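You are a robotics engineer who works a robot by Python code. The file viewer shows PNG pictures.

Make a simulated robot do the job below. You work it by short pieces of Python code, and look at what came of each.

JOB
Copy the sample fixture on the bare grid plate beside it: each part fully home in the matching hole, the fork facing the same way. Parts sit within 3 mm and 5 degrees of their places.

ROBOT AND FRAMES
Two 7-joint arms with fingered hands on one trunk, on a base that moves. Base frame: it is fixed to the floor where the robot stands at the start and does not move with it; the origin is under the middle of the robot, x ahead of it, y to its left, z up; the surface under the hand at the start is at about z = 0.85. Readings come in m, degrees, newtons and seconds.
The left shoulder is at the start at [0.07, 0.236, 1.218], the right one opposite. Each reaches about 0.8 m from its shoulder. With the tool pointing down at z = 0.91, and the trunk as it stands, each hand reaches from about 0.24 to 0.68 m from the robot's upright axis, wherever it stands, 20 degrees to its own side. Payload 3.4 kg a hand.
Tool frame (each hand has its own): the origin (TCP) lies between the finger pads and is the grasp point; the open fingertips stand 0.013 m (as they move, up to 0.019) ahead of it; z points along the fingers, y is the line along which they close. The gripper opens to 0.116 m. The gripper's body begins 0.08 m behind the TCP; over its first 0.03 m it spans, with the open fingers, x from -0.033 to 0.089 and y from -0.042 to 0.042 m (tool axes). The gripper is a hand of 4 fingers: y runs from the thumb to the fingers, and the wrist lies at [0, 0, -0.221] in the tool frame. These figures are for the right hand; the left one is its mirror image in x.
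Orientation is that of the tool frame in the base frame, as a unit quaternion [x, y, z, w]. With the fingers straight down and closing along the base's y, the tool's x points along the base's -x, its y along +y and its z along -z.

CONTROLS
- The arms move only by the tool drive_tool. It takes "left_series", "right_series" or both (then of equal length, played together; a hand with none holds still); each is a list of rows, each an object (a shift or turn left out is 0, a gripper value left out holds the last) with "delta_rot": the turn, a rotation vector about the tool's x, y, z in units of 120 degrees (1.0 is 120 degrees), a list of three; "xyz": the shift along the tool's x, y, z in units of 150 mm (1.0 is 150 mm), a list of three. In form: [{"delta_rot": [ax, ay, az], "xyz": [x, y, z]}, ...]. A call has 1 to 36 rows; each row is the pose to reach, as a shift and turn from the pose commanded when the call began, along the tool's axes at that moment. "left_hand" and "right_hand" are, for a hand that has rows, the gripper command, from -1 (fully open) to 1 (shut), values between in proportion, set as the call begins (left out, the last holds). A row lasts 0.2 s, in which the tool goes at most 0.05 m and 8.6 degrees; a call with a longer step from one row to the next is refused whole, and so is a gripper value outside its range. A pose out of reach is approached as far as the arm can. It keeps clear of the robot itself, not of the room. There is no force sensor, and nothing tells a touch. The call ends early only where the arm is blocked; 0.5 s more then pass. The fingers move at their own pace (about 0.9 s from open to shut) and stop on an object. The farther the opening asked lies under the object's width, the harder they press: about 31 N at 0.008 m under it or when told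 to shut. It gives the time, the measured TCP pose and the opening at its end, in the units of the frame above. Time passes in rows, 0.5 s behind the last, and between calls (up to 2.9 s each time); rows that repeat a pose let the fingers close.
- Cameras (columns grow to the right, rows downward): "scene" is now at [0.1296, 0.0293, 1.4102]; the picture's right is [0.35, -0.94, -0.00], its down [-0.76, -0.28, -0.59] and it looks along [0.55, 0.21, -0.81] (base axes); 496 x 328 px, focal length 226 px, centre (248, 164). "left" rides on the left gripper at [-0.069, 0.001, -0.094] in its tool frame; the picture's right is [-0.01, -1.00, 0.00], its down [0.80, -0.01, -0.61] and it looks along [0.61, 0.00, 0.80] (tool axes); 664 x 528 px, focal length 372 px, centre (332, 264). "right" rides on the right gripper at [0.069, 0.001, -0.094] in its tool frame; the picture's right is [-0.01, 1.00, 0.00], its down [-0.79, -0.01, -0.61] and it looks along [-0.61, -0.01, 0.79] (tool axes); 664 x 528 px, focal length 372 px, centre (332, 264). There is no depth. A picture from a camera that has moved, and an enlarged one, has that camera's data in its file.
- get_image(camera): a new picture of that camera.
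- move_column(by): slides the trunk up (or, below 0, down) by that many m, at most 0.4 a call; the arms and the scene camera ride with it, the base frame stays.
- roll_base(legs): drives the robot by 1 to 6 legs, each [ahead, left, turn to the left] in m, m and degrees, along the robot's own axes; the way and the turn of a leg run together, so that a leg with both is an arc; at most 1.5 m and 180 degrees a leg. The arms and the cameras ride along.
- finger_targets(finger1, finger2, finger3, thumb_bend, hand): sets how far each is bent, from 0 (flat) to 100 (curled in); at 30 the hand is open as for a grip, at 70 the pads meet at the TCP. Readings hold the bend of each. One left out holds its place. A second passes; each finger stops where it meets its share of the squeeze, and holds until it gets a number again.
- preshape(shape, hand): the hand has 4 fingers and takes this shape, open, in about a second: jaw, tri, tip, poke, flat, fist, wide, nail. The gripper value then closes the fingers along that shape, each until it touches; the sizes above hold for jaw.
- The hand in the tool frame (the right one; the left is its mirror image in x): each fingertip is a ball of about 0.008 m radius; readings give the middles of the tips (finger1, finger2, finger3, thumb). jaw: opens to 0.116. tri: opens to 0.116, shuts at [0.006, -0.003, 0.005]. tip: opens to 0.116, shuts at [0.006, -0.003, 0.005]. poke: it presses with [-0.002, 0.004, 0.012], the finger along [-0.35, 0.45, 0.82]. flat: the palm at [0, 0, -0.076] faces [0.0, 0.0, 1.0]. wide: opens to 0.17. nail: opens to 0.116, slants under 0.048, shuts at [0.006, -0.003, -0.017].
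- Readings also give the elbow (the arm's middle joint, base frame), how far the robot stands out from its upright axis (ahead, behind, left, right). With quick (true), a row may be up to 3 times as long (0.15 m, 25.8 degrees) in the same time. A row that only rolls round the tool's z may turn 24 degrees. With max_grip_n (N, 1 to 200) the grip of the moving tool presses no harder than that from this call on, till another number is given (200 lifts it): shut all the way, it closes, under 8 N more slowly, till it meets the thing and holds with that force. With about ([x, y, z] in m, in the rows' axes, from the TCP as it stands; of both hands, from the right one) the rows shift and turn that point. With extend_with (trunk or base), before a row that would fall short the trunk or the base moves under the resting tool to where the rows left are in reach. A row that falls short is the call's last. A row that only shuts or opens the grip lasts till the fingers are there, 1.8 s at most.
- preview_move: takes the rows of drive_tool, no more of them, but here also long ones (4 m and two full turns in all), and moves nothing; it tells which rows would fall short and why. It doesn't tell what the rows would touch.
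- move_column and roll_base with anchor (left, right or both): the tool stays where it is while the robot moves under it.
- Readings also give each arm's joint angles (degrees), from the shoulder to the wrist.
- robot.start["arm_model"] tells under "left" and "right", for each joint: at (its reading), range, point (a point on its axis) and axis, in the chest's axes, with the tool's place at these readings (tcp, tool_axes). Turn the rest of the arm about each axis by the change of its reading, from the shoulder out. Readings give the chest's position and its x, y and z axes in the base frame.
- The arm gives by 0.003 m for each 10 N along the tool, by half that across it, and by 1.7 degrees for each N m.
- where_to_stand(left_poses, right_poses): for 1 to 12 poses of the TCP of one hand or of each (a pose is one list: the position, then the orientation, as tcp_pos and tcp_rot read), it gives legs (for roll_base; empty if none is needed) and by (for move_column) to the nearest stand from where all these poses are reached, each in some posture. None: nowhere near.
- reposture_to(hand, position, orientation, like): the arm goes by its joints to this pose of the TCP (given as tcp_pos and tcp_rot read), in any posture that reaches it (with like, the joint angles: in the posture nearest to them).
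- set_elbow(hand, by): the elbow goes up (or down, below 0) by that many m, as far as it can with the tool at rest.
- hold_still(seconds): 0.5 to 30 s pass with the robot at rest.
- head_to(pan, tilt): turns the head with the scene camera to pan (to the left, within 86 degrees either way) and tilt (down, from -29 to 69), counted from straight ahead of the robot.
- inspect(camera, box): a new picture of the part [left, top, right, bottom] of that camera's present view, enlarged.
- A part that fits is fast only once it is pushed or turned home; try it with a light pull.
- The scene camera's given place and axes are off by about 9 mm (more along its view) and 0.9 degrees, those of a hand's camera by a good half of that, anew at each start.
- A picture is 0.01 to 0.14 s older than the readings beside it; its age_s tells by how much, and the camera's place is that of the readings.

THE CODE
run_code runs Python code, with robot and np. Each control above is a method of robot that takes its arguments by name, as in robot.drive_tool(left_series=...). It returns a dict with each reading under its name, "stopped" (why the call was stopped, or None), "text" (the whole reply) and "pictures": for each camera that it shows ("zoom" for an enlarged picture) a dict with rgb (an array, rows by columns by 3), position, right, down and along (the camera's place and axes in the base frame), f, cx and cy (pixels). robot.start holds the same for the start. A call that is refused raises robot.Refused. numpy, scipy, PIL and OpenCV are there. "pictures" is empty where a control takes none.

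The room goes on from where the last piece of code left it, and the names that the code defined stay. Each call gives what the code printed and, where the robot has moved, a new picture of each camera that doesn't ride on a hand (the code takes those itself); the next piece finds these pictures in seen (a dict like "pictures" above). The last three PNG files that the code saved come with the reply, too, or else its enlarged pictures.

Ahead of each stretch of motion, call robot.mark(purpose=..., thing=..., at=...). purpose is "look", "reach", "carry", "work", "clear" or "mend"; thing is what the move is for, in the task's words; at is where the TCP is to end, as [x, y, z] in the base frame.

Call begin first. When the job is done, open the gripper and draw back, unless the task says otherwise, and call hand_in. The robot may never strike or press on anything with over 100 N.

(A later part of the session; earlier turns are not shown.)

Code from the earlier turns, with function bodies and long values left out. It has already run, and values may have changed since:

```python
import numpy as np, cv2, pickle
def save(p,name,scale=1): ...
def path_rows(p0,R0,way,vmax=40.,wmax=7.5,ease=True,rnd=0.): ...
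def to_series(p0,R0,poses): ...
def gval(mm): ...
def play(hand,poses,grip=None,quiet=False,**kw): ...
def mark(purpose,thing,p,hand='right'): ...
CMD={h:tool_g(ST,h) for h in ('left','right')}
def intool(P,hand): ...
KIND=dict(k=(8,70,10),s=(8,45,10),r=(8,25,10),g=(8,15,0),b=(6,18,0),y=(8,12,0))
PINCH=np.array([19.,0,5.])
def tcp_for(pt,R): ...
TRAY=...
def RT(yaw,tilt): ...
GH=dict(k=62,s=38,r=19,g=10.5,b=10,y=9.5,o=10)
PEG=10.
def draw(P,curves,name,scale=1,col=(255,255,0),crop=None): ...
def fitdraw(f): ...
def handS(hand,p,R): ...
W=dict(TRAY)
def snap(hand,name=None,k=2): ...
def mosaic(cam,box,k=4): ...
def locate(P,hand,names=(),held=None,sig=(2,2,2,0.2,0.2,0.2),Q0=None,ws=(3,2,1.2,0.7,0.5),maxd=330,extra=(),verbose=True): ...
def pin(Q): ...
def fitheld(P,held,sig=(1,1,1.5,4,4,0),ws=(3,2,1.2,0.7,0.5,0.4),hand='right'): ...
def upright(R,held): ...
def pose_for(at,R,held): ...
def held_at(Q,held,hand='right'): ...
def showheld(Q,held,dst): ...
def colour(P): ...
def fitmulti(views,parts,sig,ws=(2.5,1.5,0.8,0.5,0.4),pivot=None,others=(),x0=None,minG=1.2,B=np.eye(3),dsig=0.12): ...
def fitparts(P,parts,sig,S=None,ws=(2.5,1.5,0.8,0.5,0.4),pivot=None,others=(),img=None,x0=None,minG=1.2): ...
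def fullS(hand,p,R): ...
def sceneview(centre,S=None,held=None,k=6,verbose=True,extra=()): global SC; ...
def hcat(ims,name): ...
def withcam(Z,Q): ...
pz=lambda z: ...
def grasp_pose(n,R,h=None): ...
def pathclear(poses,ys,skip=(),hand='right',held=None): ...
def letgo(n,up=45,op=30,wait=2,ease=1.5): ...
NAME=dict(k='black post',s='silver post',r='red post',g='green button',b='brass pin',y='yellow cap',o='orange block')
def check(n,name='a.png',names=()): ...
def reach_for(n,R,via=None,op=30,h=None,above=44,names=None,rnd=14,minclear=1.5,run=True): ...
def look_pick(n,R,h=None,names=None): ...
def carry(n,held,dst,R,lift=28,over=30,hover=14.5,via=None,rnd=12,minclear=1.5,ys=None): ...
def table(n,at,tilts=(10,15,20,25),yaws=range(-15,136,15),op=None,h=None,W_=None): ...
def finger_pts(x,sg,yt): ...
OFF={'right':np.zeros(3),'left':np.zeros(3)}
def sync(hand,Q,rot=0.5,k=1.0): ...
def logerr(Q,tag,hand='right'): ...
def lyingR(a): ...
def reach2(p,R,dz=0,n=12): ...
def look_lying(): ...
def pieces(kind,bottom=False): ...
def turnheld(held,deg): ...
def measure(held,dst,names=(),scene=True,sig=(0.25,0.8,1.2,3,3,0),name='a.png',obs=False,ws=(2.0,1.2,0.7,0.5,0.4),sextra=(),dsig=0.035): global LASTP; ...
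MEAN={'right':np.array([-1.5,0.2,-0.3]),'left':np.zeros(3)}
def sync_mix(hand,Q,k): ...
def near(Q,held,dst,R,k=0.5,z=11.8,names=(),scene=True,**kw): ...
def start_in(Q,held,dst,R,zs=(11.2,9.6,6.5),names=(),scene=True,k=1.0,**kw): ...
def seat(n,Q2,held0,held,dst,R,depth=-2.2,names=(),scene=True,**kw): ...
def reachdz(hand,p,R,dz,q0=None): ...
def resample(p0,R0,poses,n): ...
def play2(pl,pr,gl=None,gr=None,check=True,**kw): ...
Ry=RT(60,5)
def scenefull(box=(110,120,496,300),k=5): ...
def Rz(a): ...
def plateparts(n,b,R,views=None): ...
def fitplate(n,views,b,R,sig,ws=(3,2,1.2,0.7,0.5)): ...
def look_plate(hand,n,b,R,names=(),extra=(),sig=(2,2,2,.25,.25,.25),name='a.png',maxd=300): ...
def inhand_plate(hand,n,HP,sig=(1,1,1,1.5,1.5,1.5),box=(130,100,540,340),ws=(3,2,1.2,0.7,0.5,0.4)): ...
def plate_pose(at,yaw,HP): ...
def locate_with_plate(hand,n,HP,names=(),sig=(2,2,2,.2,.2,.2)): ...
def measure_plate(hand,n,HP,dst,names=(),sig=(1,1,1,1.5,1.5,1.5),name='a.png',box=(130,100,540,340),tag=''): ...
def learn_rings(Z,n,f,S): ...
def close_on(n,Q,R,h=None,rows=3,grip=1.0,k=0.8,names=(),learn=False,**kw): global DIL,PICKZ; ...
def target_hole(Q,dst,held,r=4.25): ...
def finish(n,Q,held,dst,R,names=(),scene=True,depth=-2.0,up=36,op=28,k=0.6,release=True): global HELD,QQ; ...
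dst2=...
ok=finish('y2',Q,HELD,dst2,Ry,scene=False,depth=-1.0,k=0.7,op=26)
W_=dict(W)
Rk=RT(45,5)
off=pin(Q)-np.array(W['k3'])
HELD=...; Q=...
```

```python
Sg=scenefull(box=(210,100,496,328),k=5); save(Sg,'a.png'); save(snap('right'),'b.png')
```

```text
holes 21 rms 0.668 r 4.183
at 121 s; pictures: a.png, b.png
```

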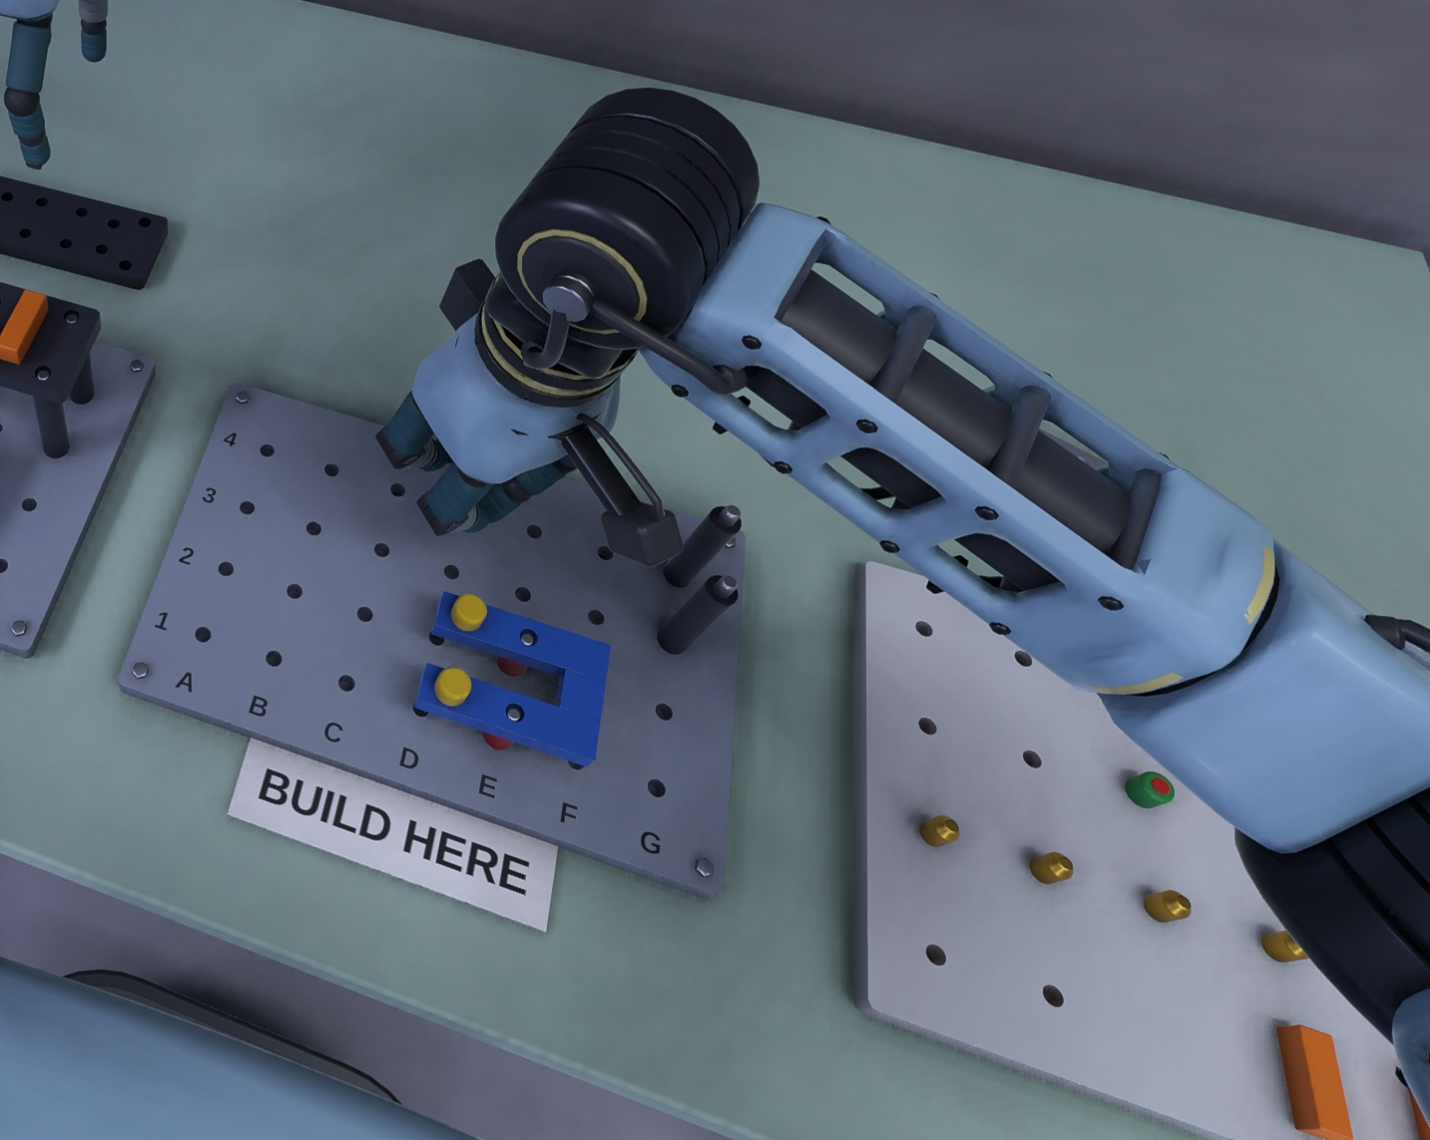

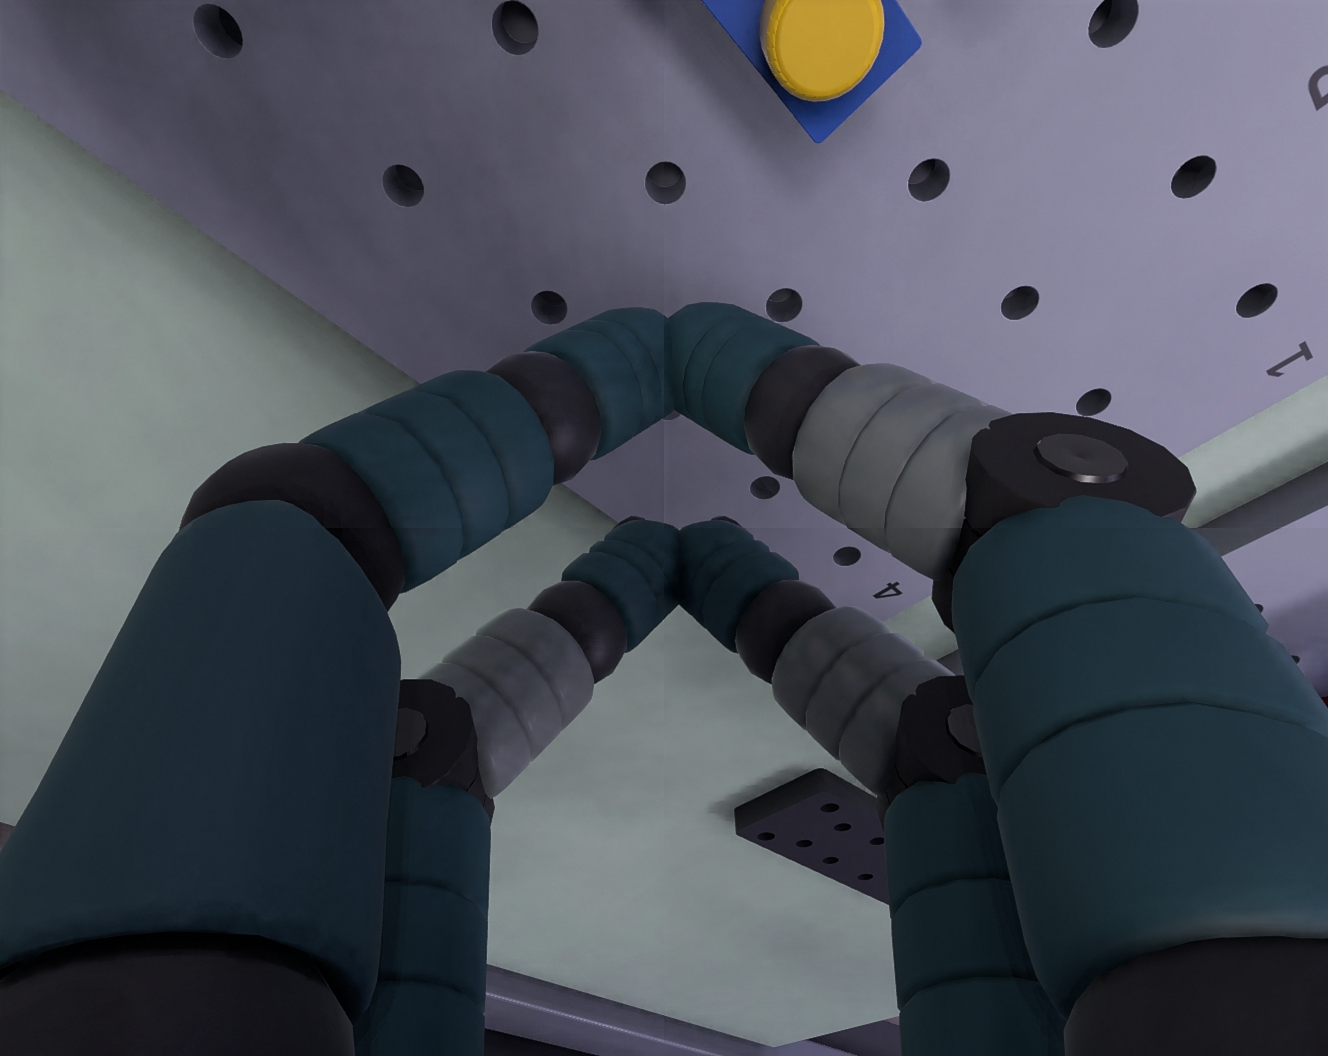

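```python
W['k3']=TRAY['k3']
g=grasp_pose('k3',Rk); mark('mend','black post',g[0]+[0,0,55])
p0=CMD['right'][0]
poses=path_rows(*CMD['right'],[(p0+[45,10,36],Rk),(g[0]+[0,0,55],Rk)],rnd=12); print(pathclear(poses,[(23,23)]))
play('right',poses,grip=gval(30))
save(snap('right'),'b.png'); Sg=scenefull(box=(210,100,496,328),k=4); save(Sg,'a.png')
```

```text
(np.float64(26.3), 'k1', 5)
right t 123.4 pos [455.64 144.56 121.39] rot [ 4.82  1.84 45.07] err [-1.29 -1.02 -0.25] w 31.4 q [  49   68  -49   99 -102   89   69] stop None
holes 21 rms 0.068 r 4.161
at 123 s; pictures: scene, b.png, a.png
```

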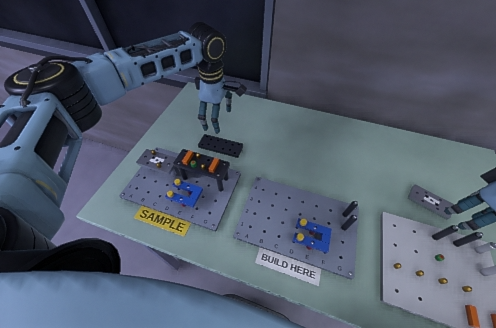

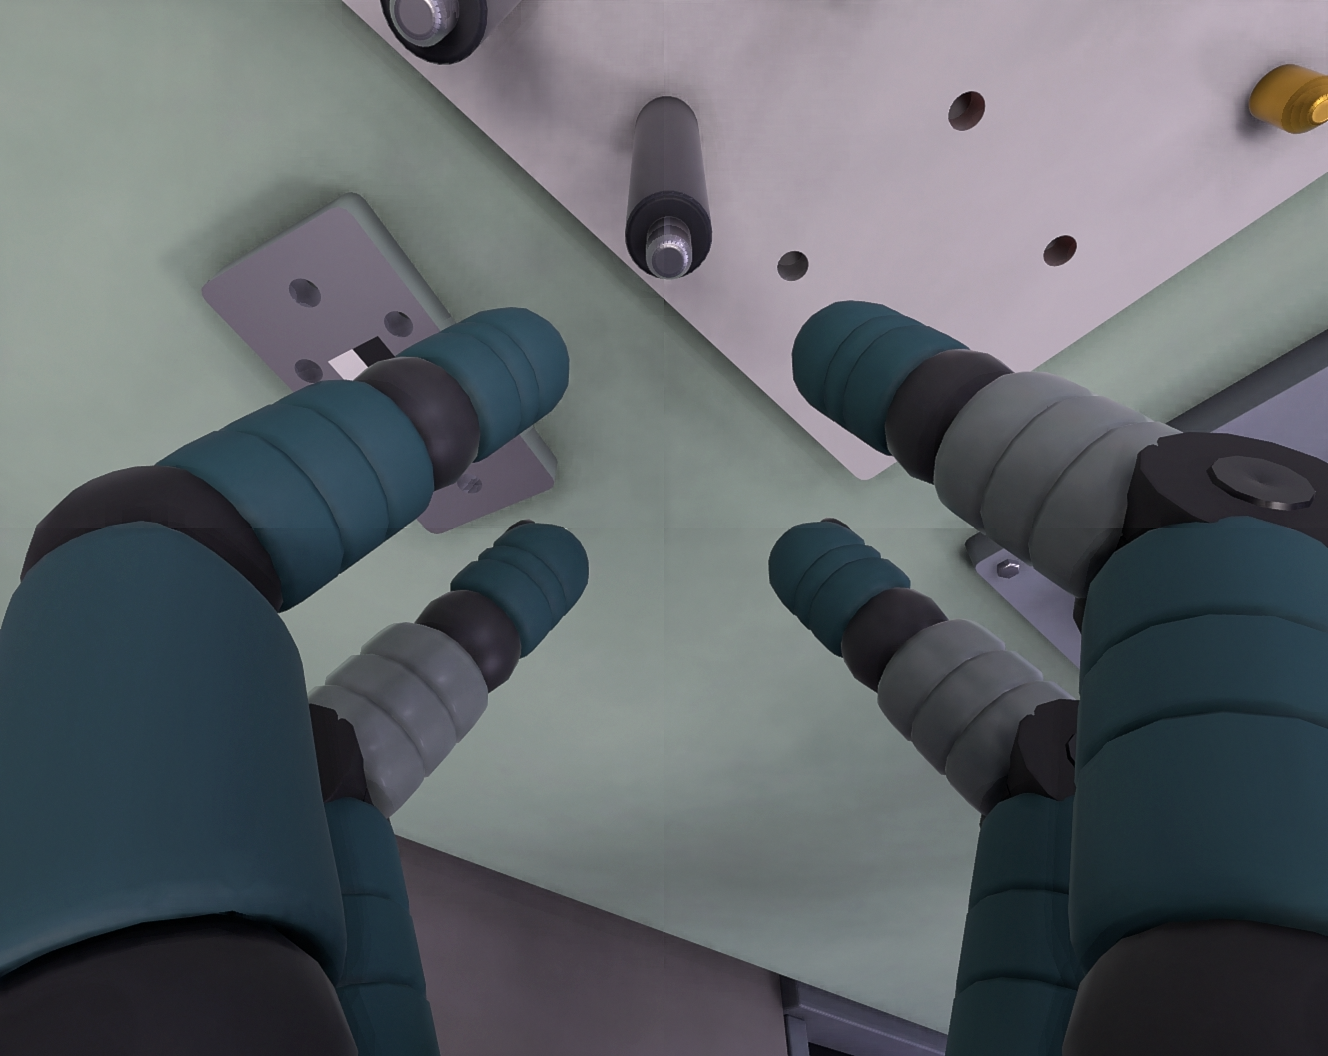

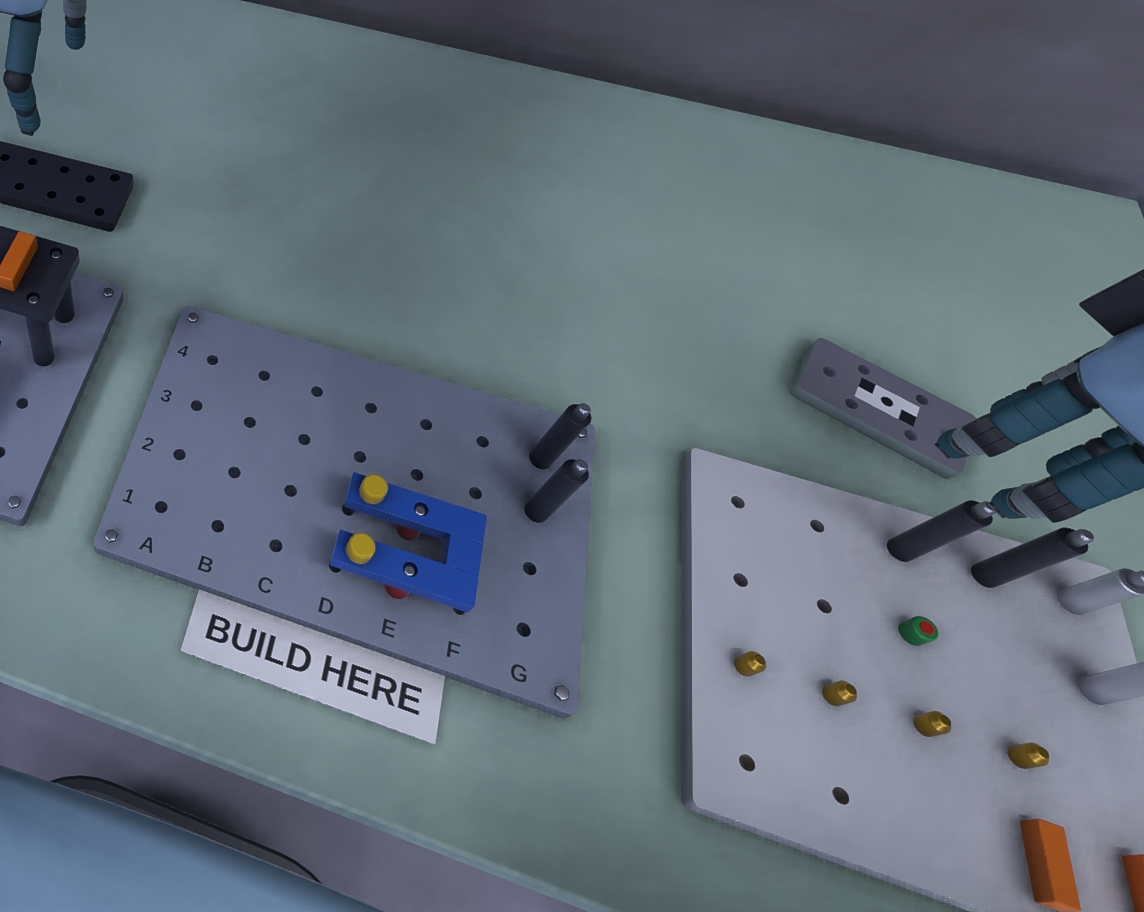

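```python
MEAN['right']=np.array([-0.4,-0.65,0.2])
Q=look_pick('k3',Rk,names=['k4']); logerr(Q,'over k3'); sync_mix('right',Q,0.6)
mark('mend','black post',g[0])
play('right',path_rows(*CMD['right'],[g],vmax=22))
Q=look_pick('k3',Rk,names=['k4']); logerr(Q,'pick k3')
HELD=close_on('k3',Q,Rk,names=['k4'],rows=6,k=0.7,max_grip_n=28)
```

```text
locate: holes 0 x [-1.4   1.59  0.72  0.04  0.06 -0.08] sd [0.08 0.11 0.17 0.07 0.06 0.08] med 0.04 share 0.89
pinch off [ -0.16  -1.34 114.86] rot err [-0.03  0.04  0.06]
  err over k3 [-0.16 -1.34 -0.14] cum [-0.28 -1.05  0.35] rot [-0.03  0.04  0.06]
right t 125.6 pos [456.17 144.64  66.99] rot [ 4.83  1.95 44.91] err [-0.76 -0.93  0.35] w 31.4 q [  44   66  -52   96 -106   82   68] stop None
locate: holes 2 x [-0.03  0.44  0.42  0.05 -0.01  0.02] sd [0.02 0.05 0.09 0.06 0.04 0.05] med 0.07 share 0.84
pinch off [-0.24 -0.27 61.13] rot err [-0.01 -0.06 -0.09]
  err pick k3 [-0.24 -0.27  1.13] cum [-0.57 -1.16  1.41] rot [-0.01 -0.06 -0.09]
tips [[19.1, 11.4, 3.8], [17.8, -13.1, 3.3]]
locate: holes 2 x [ 0.72  0.37 -0.08  0.26  0.01  0.12] sd [0.03 0.06 0.11 0.08 0.05 0.06] med 0.12 share 0.8
gripped x [ 0.19  0.3   0.01  0.43 -0.13  0.  ] dil 0.048 share 0.97 pinch off [-0.75 -0.42 60.14]
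at 127 s; pictures: scene, a.png, c.png
```

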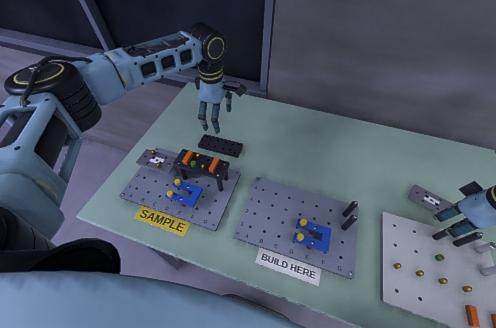

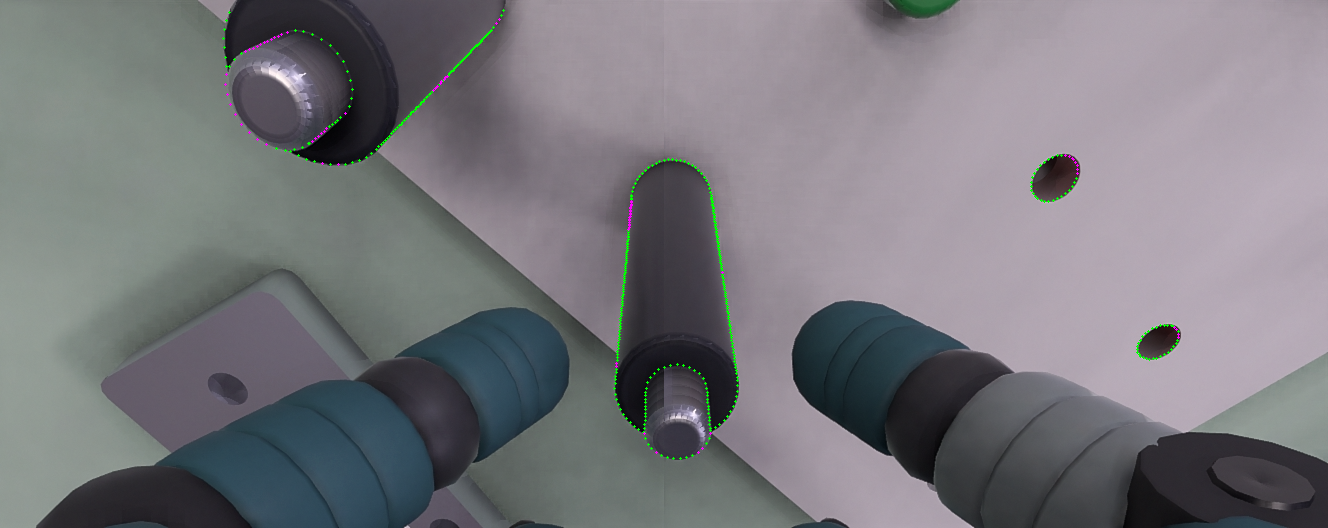

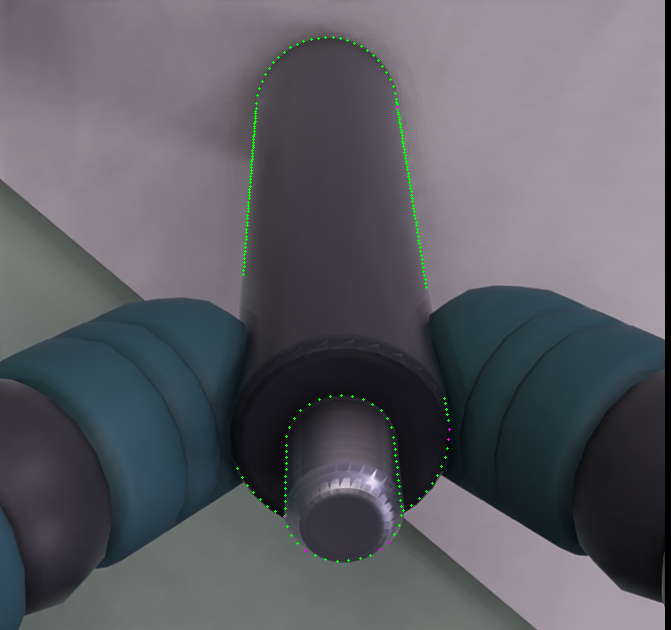

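```python
def carry(n,held,dst,R,lift=28,over=30,hover=18,via=None,rnd=12,minclear=1.5,verify=False):
    dst=np.array(dst,float); p0,R0=CMD['right']; src=W.pop(n); rr=KIND[n[0]][0] if n[0]!='o' else 20
    first=[(p0+[0,0,z],R0) for z in(4,10,17)]
    way=[(p0+[0,0,lift],R0)]+list(via or [])+[pose_for(dst+[0,0,over],R,held),pose_for(dst+[0,0,hover],R,held)]
    poses=first+path_rows(*first[-1],way,rnd=rnd)
    c=pathclear(poses,[(rr+5,5)],held=held); print('rows',len(poses),'clear',c)
    t=robot.preview_move(right_series=to_series(p0,R0,poses))['text']
    if 'every row is in reach' not in t or c[0]<minclear: print(t); W[n]=src; return False
    mark('carry',NAME[n[0]],pose_for(dst,R,held)[0])
    if verify:
        play('right',first,quiet=True); poses=poses[3:]
        Z=intool(mosaic('right',[230,0,440,264],2),'right')
        f=fitmulti([(Z,handS('right',np.zeros(3),np.eye(3)))],[held],(1,1,1.5,3,3,3),ws=(3,2,1.2,0.7),pivot=PINCH); print('lifted: shift',f['x'].round(1),'share',round(f['share'],2))
        if f['share']<0.6 or np.abs(f['x'][:3]).max()>3: draw(Z,fitdraw(f),'b.png'); W[n]=src; return False
    play('right',poses); return True
dst=np.array([120,80,0.])
if carry('k3',HELD,dst,Rk,lift=34,via=[pose_for((250,156,38),Rk,HELD),pose_for((200,150,38),Rk,HELD)],over=34,hover=18,rnd=15,verify=True):
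    Q,HELD=measure(HELD,dst,sig=(0.8,1.2,1.0,4,4,0),name='b.png',ws=(3.5,2,1.2,0.7,0.5,0.4)); logerr(Q,'hover k3')
```

```text
rows 14 clear (np.float64(17.6), 'k2/held', 10)
lifted: shift [ 0.7 -0.4  0.7  0.1  0.4  0.4] share 0.94
right t 132.1 pos [104.01  93.83  80.89] rot [ 4.39  2.24 44.82] err [-2.13  0.95 -2.96] w 9.4 q [  54   20  -67  102 -124   99  115] stop None
locate: holes 8 x [ 0.03  0.21  1.29 -0.02 -0.05 -0.04] sd [0.13 0.15 0.12 0.08 0.08 0.03] med 0.03 share 0.97
scene: holes 14 x [-1.05 -0.28  0.04 -0.04 -0.02  0.03] med 0.07 share 0.94
held: x [-0.64 -0.39 -1.47 -0.04  0.63  0.  ] sd [0.13 0.03 0.21 0.06 0.12 0.  ] dil [ 0.05 -0.14] share [0.95, 0.51] pinch in part [-1.51 -0.11 60.82]
base [-0.03  1.66 13.27] tip [0.04 1.6  3.27] lean deg [-0.4   0.35]
  err hover k3 [-1.16  2.2  -3.26] cum [-1.66  1.12 -2.19] rot [ 0.07  0.08 -0.05]
at 132 s; pictures: scene, b.png
```

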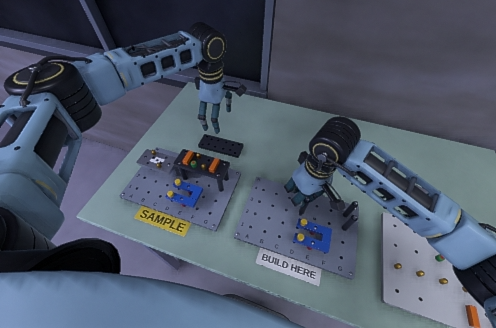

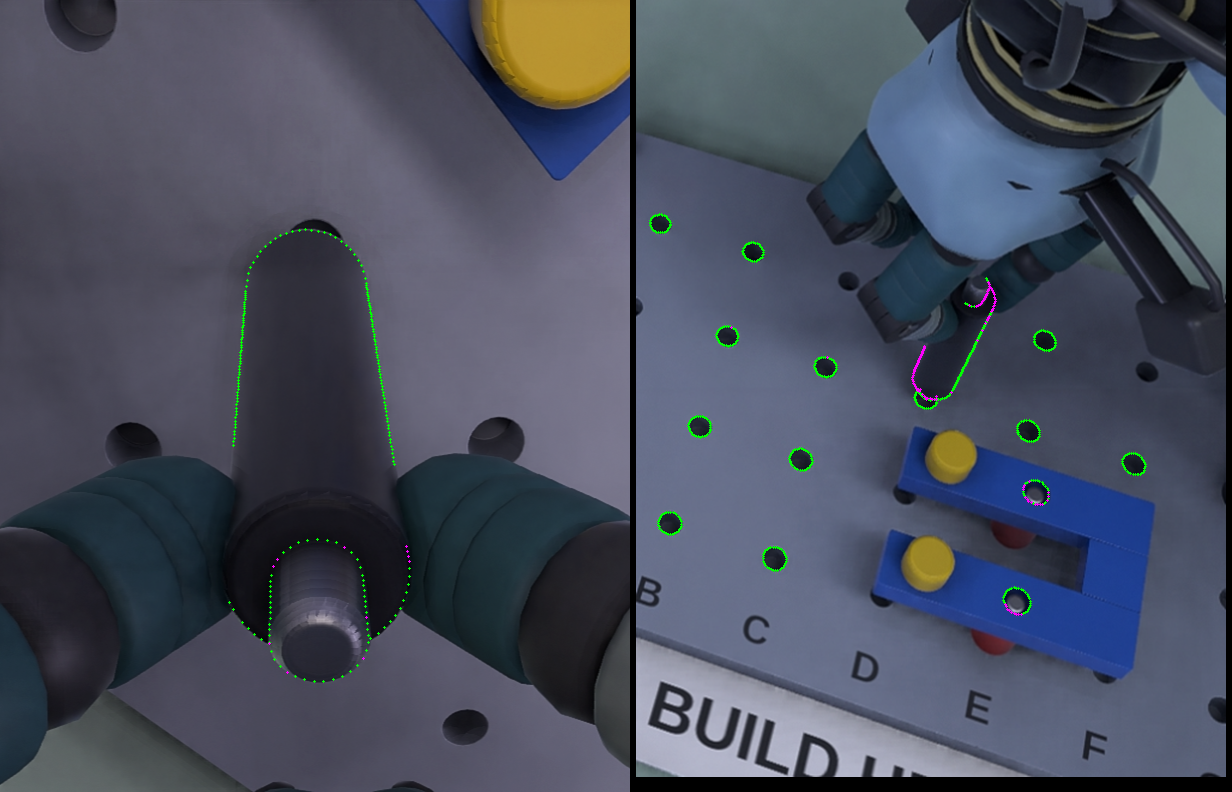

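```python
ok=finish('k3',Q,HELD,dst,Rk,depth=-2.2,k=0.6,op=30,up=44); print(ok)
```

```text
locate: holes 8 x [ 0.31  0.6   1.36  0.01  0.02 -0.  ] sd [0.13 0.15 0.11 0.08 0.08 0.03] med 0.03 share 1.0
scene: holes 13 x [-1.03 -0.28  0.06 -0.03 -0.03  0.04] med 0.08 share 0.93
held: x [ 0.09 -0.02 -0.17  0.01  0.01  0.  ] sd [0.1  0.04 0.17 0.06 0.1  0.  ] dil [ 0.06 -0.12] share [0.96, 0.55] pinch in part [-1.46 -0.19 60.99]
base [ 0.16  0.24 12.06] tip [0.2  0.26 2.06] lean deg [-0.23 -0.08]
  err near [-0.03  0.08  0.42] cum [-1.19  0.49 -0.81] rot [ 0.1  -0.23 -0.06]
locate: holes 9 x [ 0.11 -0.92  0.31 -0.03 -0.02  0.04] sd [0.1  0.12 0.11 0.06 0.07 0.03] med 0.04 share 1.0
scene: holes 14 x [-1.03 -0.24  0.01 -0.05 -0.03  0.04] med 0.08 share 0.94
held: x [ 0.07  0.02 -0.13  0.26 -1.07  0.  ] sd [0.11 0.03 0.18 0.06 0.1  0.  ] dil [ 0.07 -0.1 ] share [0.96, 0.46] pinch in part [-1.41 -0.22 61.1 ]
base [0.16 0.09 7.55] tip [-0.04  0.16 -2.44] lean deg [ 1.14 -0.42]
  err in [ 1.43 -0.39  1.17] cum [0.25 0.09 0.3 ] rot [-0.16  0.2  -0.06]
IN False
False
at 134 s; pictures: scene, a.png
```

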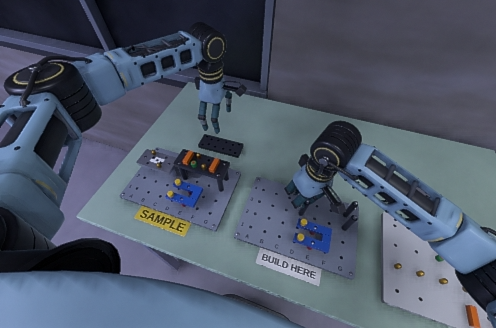

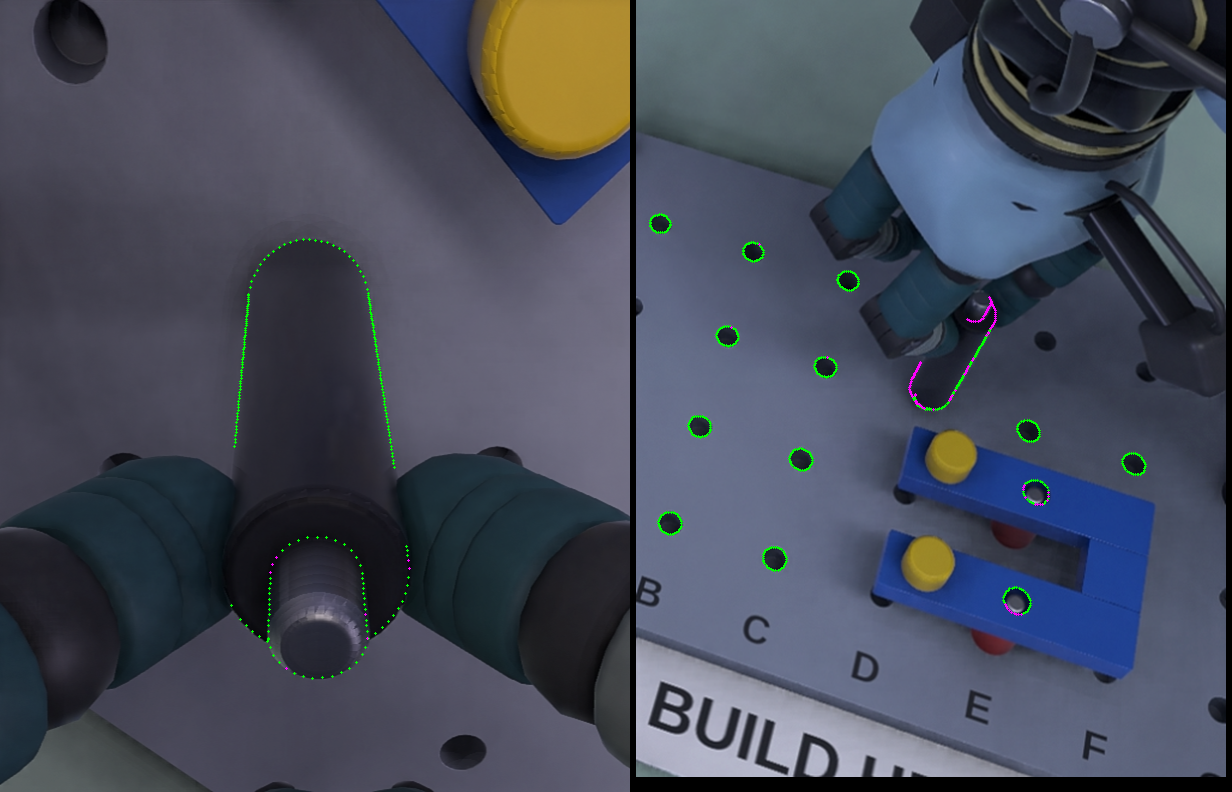

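```python
Q3,H3,ok=seat('k3',QQ,HELD,HELD,dst,Rk,depth=-2.8); print(ok)
if ok:
    letgo('k3',up=44,op=30,ease=2); QQ=check('k3','b.png'); logerr(QQ,'up'); sync_mix('right',QQ,0.6)
```

```text
locate: holes 6 x [-0.13 -0.26  0.04  0.01 -0.03 -0.04] sd [0.17 0.2  0.13 0.14 0.13 0.05] med 0.02 share 1.0
scene: holes 13 x [-1.13 -0.1   0.02 -0.06 -0.03  0.04] med 0.07 share 0.93
held: x [ 0.3  -0.12  0.24 -0.36  0.17  0.  ] sd [0.1  0.04 0.18 0.06 0.1  0.  ] dil [ 0.06 -0.16] share [0.9, 0.53] pinch in part [-1.34 -0.49 60.76]
base [-0.52  0.06 -0.83] tip [ -0.48   0.06 -10.83] lean deg [-0.24  0.01]
  err seat [ 0.21 -0.46  1.73] cum [-0.97  0.02  0.86] rot [-0.15  0.14 -0.04]
True
right t 137.1 pos [102.92  91.72 110.19] rot [ 4.79  2.67 44.81] err [-1.75 -1.43  1.29] w 30.1 q [  56   20  -65  104 -121  102  117] stop None
locate: holes 10 x [-1.26 -0.73  0.47  0.03 -0.06  0.03] sd [0.14 0.16 0.11 0.07 0.07 0.03] med 0.04 share 1.0
scene: holes 12 x [-1.   -0.23  0.08 -0.05 -0.02  0.04] med 0.08 share 0.92
placed k3 x [-0.3  -0.16 -0.26  0.07 -0.01  0.  ] sd [0.06 0.07 0.2  0.07 0.07 0.  ] share [0.88, 0.62]
  err up [-0.87  0.03  1.8 ] cum [-2.05  0.51  0.93] rot [-0.09  0.23 -0.08]
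at 137 s; pictures: scene, a.png, b.png
```

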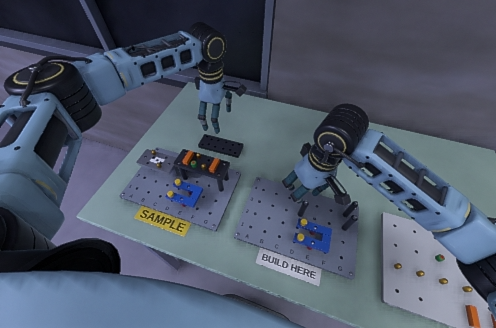

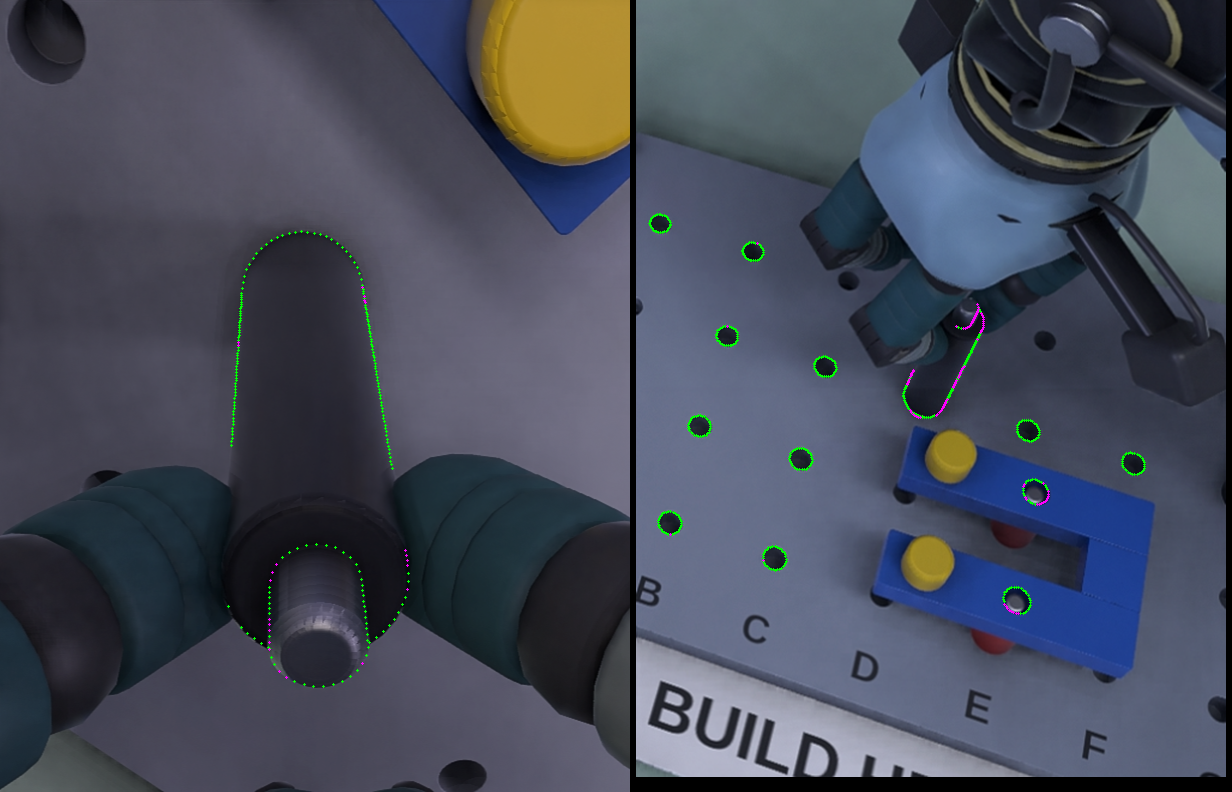

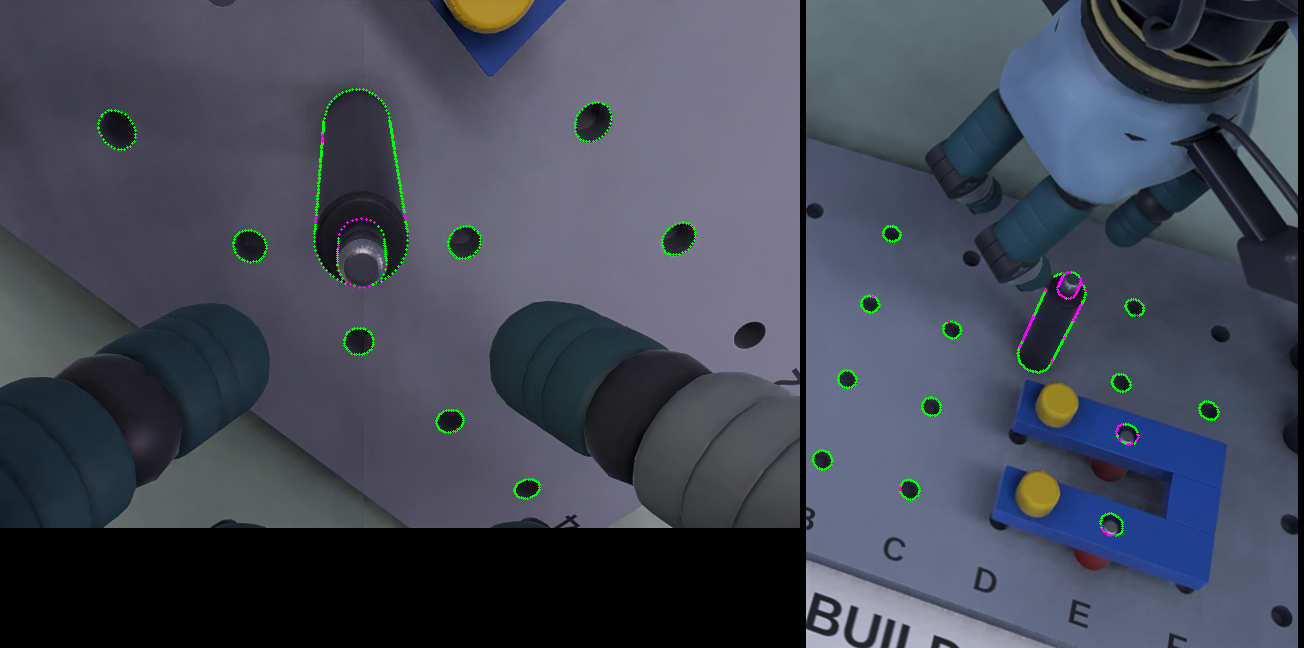

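```python
MEANS={'tray':np.array([-0.3,-0.8,0.7]),'plate':np.array([-1.1,0.1,0.0])}
def region(which):
    "take the offset that is usual in that region"
    MEAN['right']=MEANS[which]; d=MEANS[which]-OFF['right']; CMD['right']=(CMD['right'][0]+d,CMD['right'][1]); OFF['right']=MEANS[which].copy()
def reach_for(n,R,via=None,op=30,h=None,above=44,names=None,rnd=14,minclear=1.5):
    region('tray'); g=grasp_pose(n,R,h); way=list(via or [])+[(g[0]+[0,0,above],R),(g[0]+[0,0,7],R)]
    poses=path_rows(*CMD['right'],way,rnd=rnd)+[(g[0]+[0,0,2],R),g]; c=pathclear(poses,[(op/2+8,op/2+8)]); print('rows',len(poses),'clear',c)
    p0,R0=CMD['right']; t=robot.preview_move(right_series=to_series(p0,R0,poses))['text']
    if 'every row is in reach' not in t: print(t); return None
    if c[0]<minclear: return None
    mark('reach',NAME[n[0]],g[0]); play('right',poses,grip=gval(op))
    Q=look_pick(n,R,h,names); logerr(Q,'pick '+n); return Q
def good_pick(n,Q,h=None):
    off=pin(Q)-np.array(W[n]); return np.hypot(*off[:2])<3 and abs(off[2]-(GH[n[0]] if h is None else h))<3
def start_in(Q,held,dst,R,zs=(11.2,9.6,7.5,5.8),names=(),scene=True,k=1.0,**kw):
    sync('right',Q,k=k); d=np.array(dst,float)
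    play('right',[pose_for(d+[0,0,z],R,held) for z in zs],quiet=True)
    Q2,h2=measure(held,dst,names=names,scene=scene,sig=(0.25,0.3,0.5,1.5,2.5,0),ws=(1.5,1.0,0.6,0.5,0.4),**kw); logerr(Q2,'in'); b,a=held_at(Q2,h2); b=b-d
    ok=b[2]<7.3 and np.hypot(*(b-a*PEG*0.8)[:2])<0.9 and np.degrees(np.hypot(*a[:2]))<3.5
    return Q2,h2,ok
Rk=RT(40,5)
Q=reach_for('k4',Rk,names=['s1','g'],above=46,op=30)
if good_pick('k4',Q):
    HELD=close_on('k4',Q,Rk,names=['s1','g'],rows=6,k=0.7)
    dst=np.array([120,120,0.]); region('plate')
    if carry('k4',HELD,dst,Rk,lift=34,via=[pose_for((250,156,38),Rk,HELD),pose_for((200,152,38),Rk,HELD)],over=34,hover=18,rnd=15,verify=True):
        Q,HELD=measure(HELD,dst,sig=(0.8,1.2,1.0,4,4,0),name='b.png',ws=(3.5,2,1.2,0.7,0.5,0.4)); logerr(Q,'hover k4')
```

```text
rows 14 clear (np.float64(7.0), 'k4', 14)
right t 140.9 pos [506.86 149.1   67.99] rot [ 4.56  1.85 40.25] err [-1.25  2.43  1.35] w 30.2 q [  43   68  -49   89 -104   82   64] stop None
locate: holes 1 x [-0.25  0.31  0.45  0.09 -0.02  0.05] sd [0.03 0.05 0.1  0.07 0.05 0.04] med 0.06 share 0.83
pinch off [-1.02  1.75 60.83] rot err [-0.38 -0.06  0.09]
  err pick k4 [-1.02  1.75  0.83] cum [-1.32  0.95  1.53] rot [-0.38 -0.06  0.09]
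tips [[18.9, 15.8, 3.6], [19.1, -10.9, 4.6]]
locate: holes 1 x [ 0.42 -0.83  0.88  0.39 -0.52 -0.14] sd [0.06 0.11 0.17 0.11 0.07 0.06] med 0.26 share 0.44
gripped x [-0.48 -0.27  0.01  0.48  0.16  0.  ] dil 0.021 share 0.52 pinch off [-0.46  0.81 59.1 ]
rows 15 clear (np.float64(19.0), 'k2/held', 11)
lifted: shift [-0.7  1.7  0.6  2.5  0.6 -0.1] share 0.92
right t 147.5 pos [106.66 135.04  84.09] rot [ 4.13  2.25 40.  ] err [-1.35 -0.8   1.31] w 5.9 q [  56   17  -65   92 -124   98  114] stop None
locate: holes 5 x [-0.25 -0.08  0.42 -0.05 -0.03  0.04] sd [0.17 0.24 0.34 0.13 0.12 0.05] med 0.03 share 1.0
scene: holes 13 x [-1.04 -0.47  0.21 -0.03 -0.01  0.04] med 0.07 share 0.95
held: x [ 0.83  1.71 -0.63 -2.12  0.57  0.  ] sd [0.09 0.03 0.16 0.06 0.11 0.  ] dil [ 0.   -0.21] share [0.96, 0.43] pinch in part [ 1.72  2.06 58.82]
base [-0.56  0.87 18.6 ] tip [-0.21  1.02  8.61] lean deg [-1.98 -0.89]
  err hover k4 [-0.73  0.43  1.19] cum [-1.83  0.53  1.19] rot [-0.04  0.    0.04]
at 147 s; pictures: scene, a.png, c.png, b.png
```

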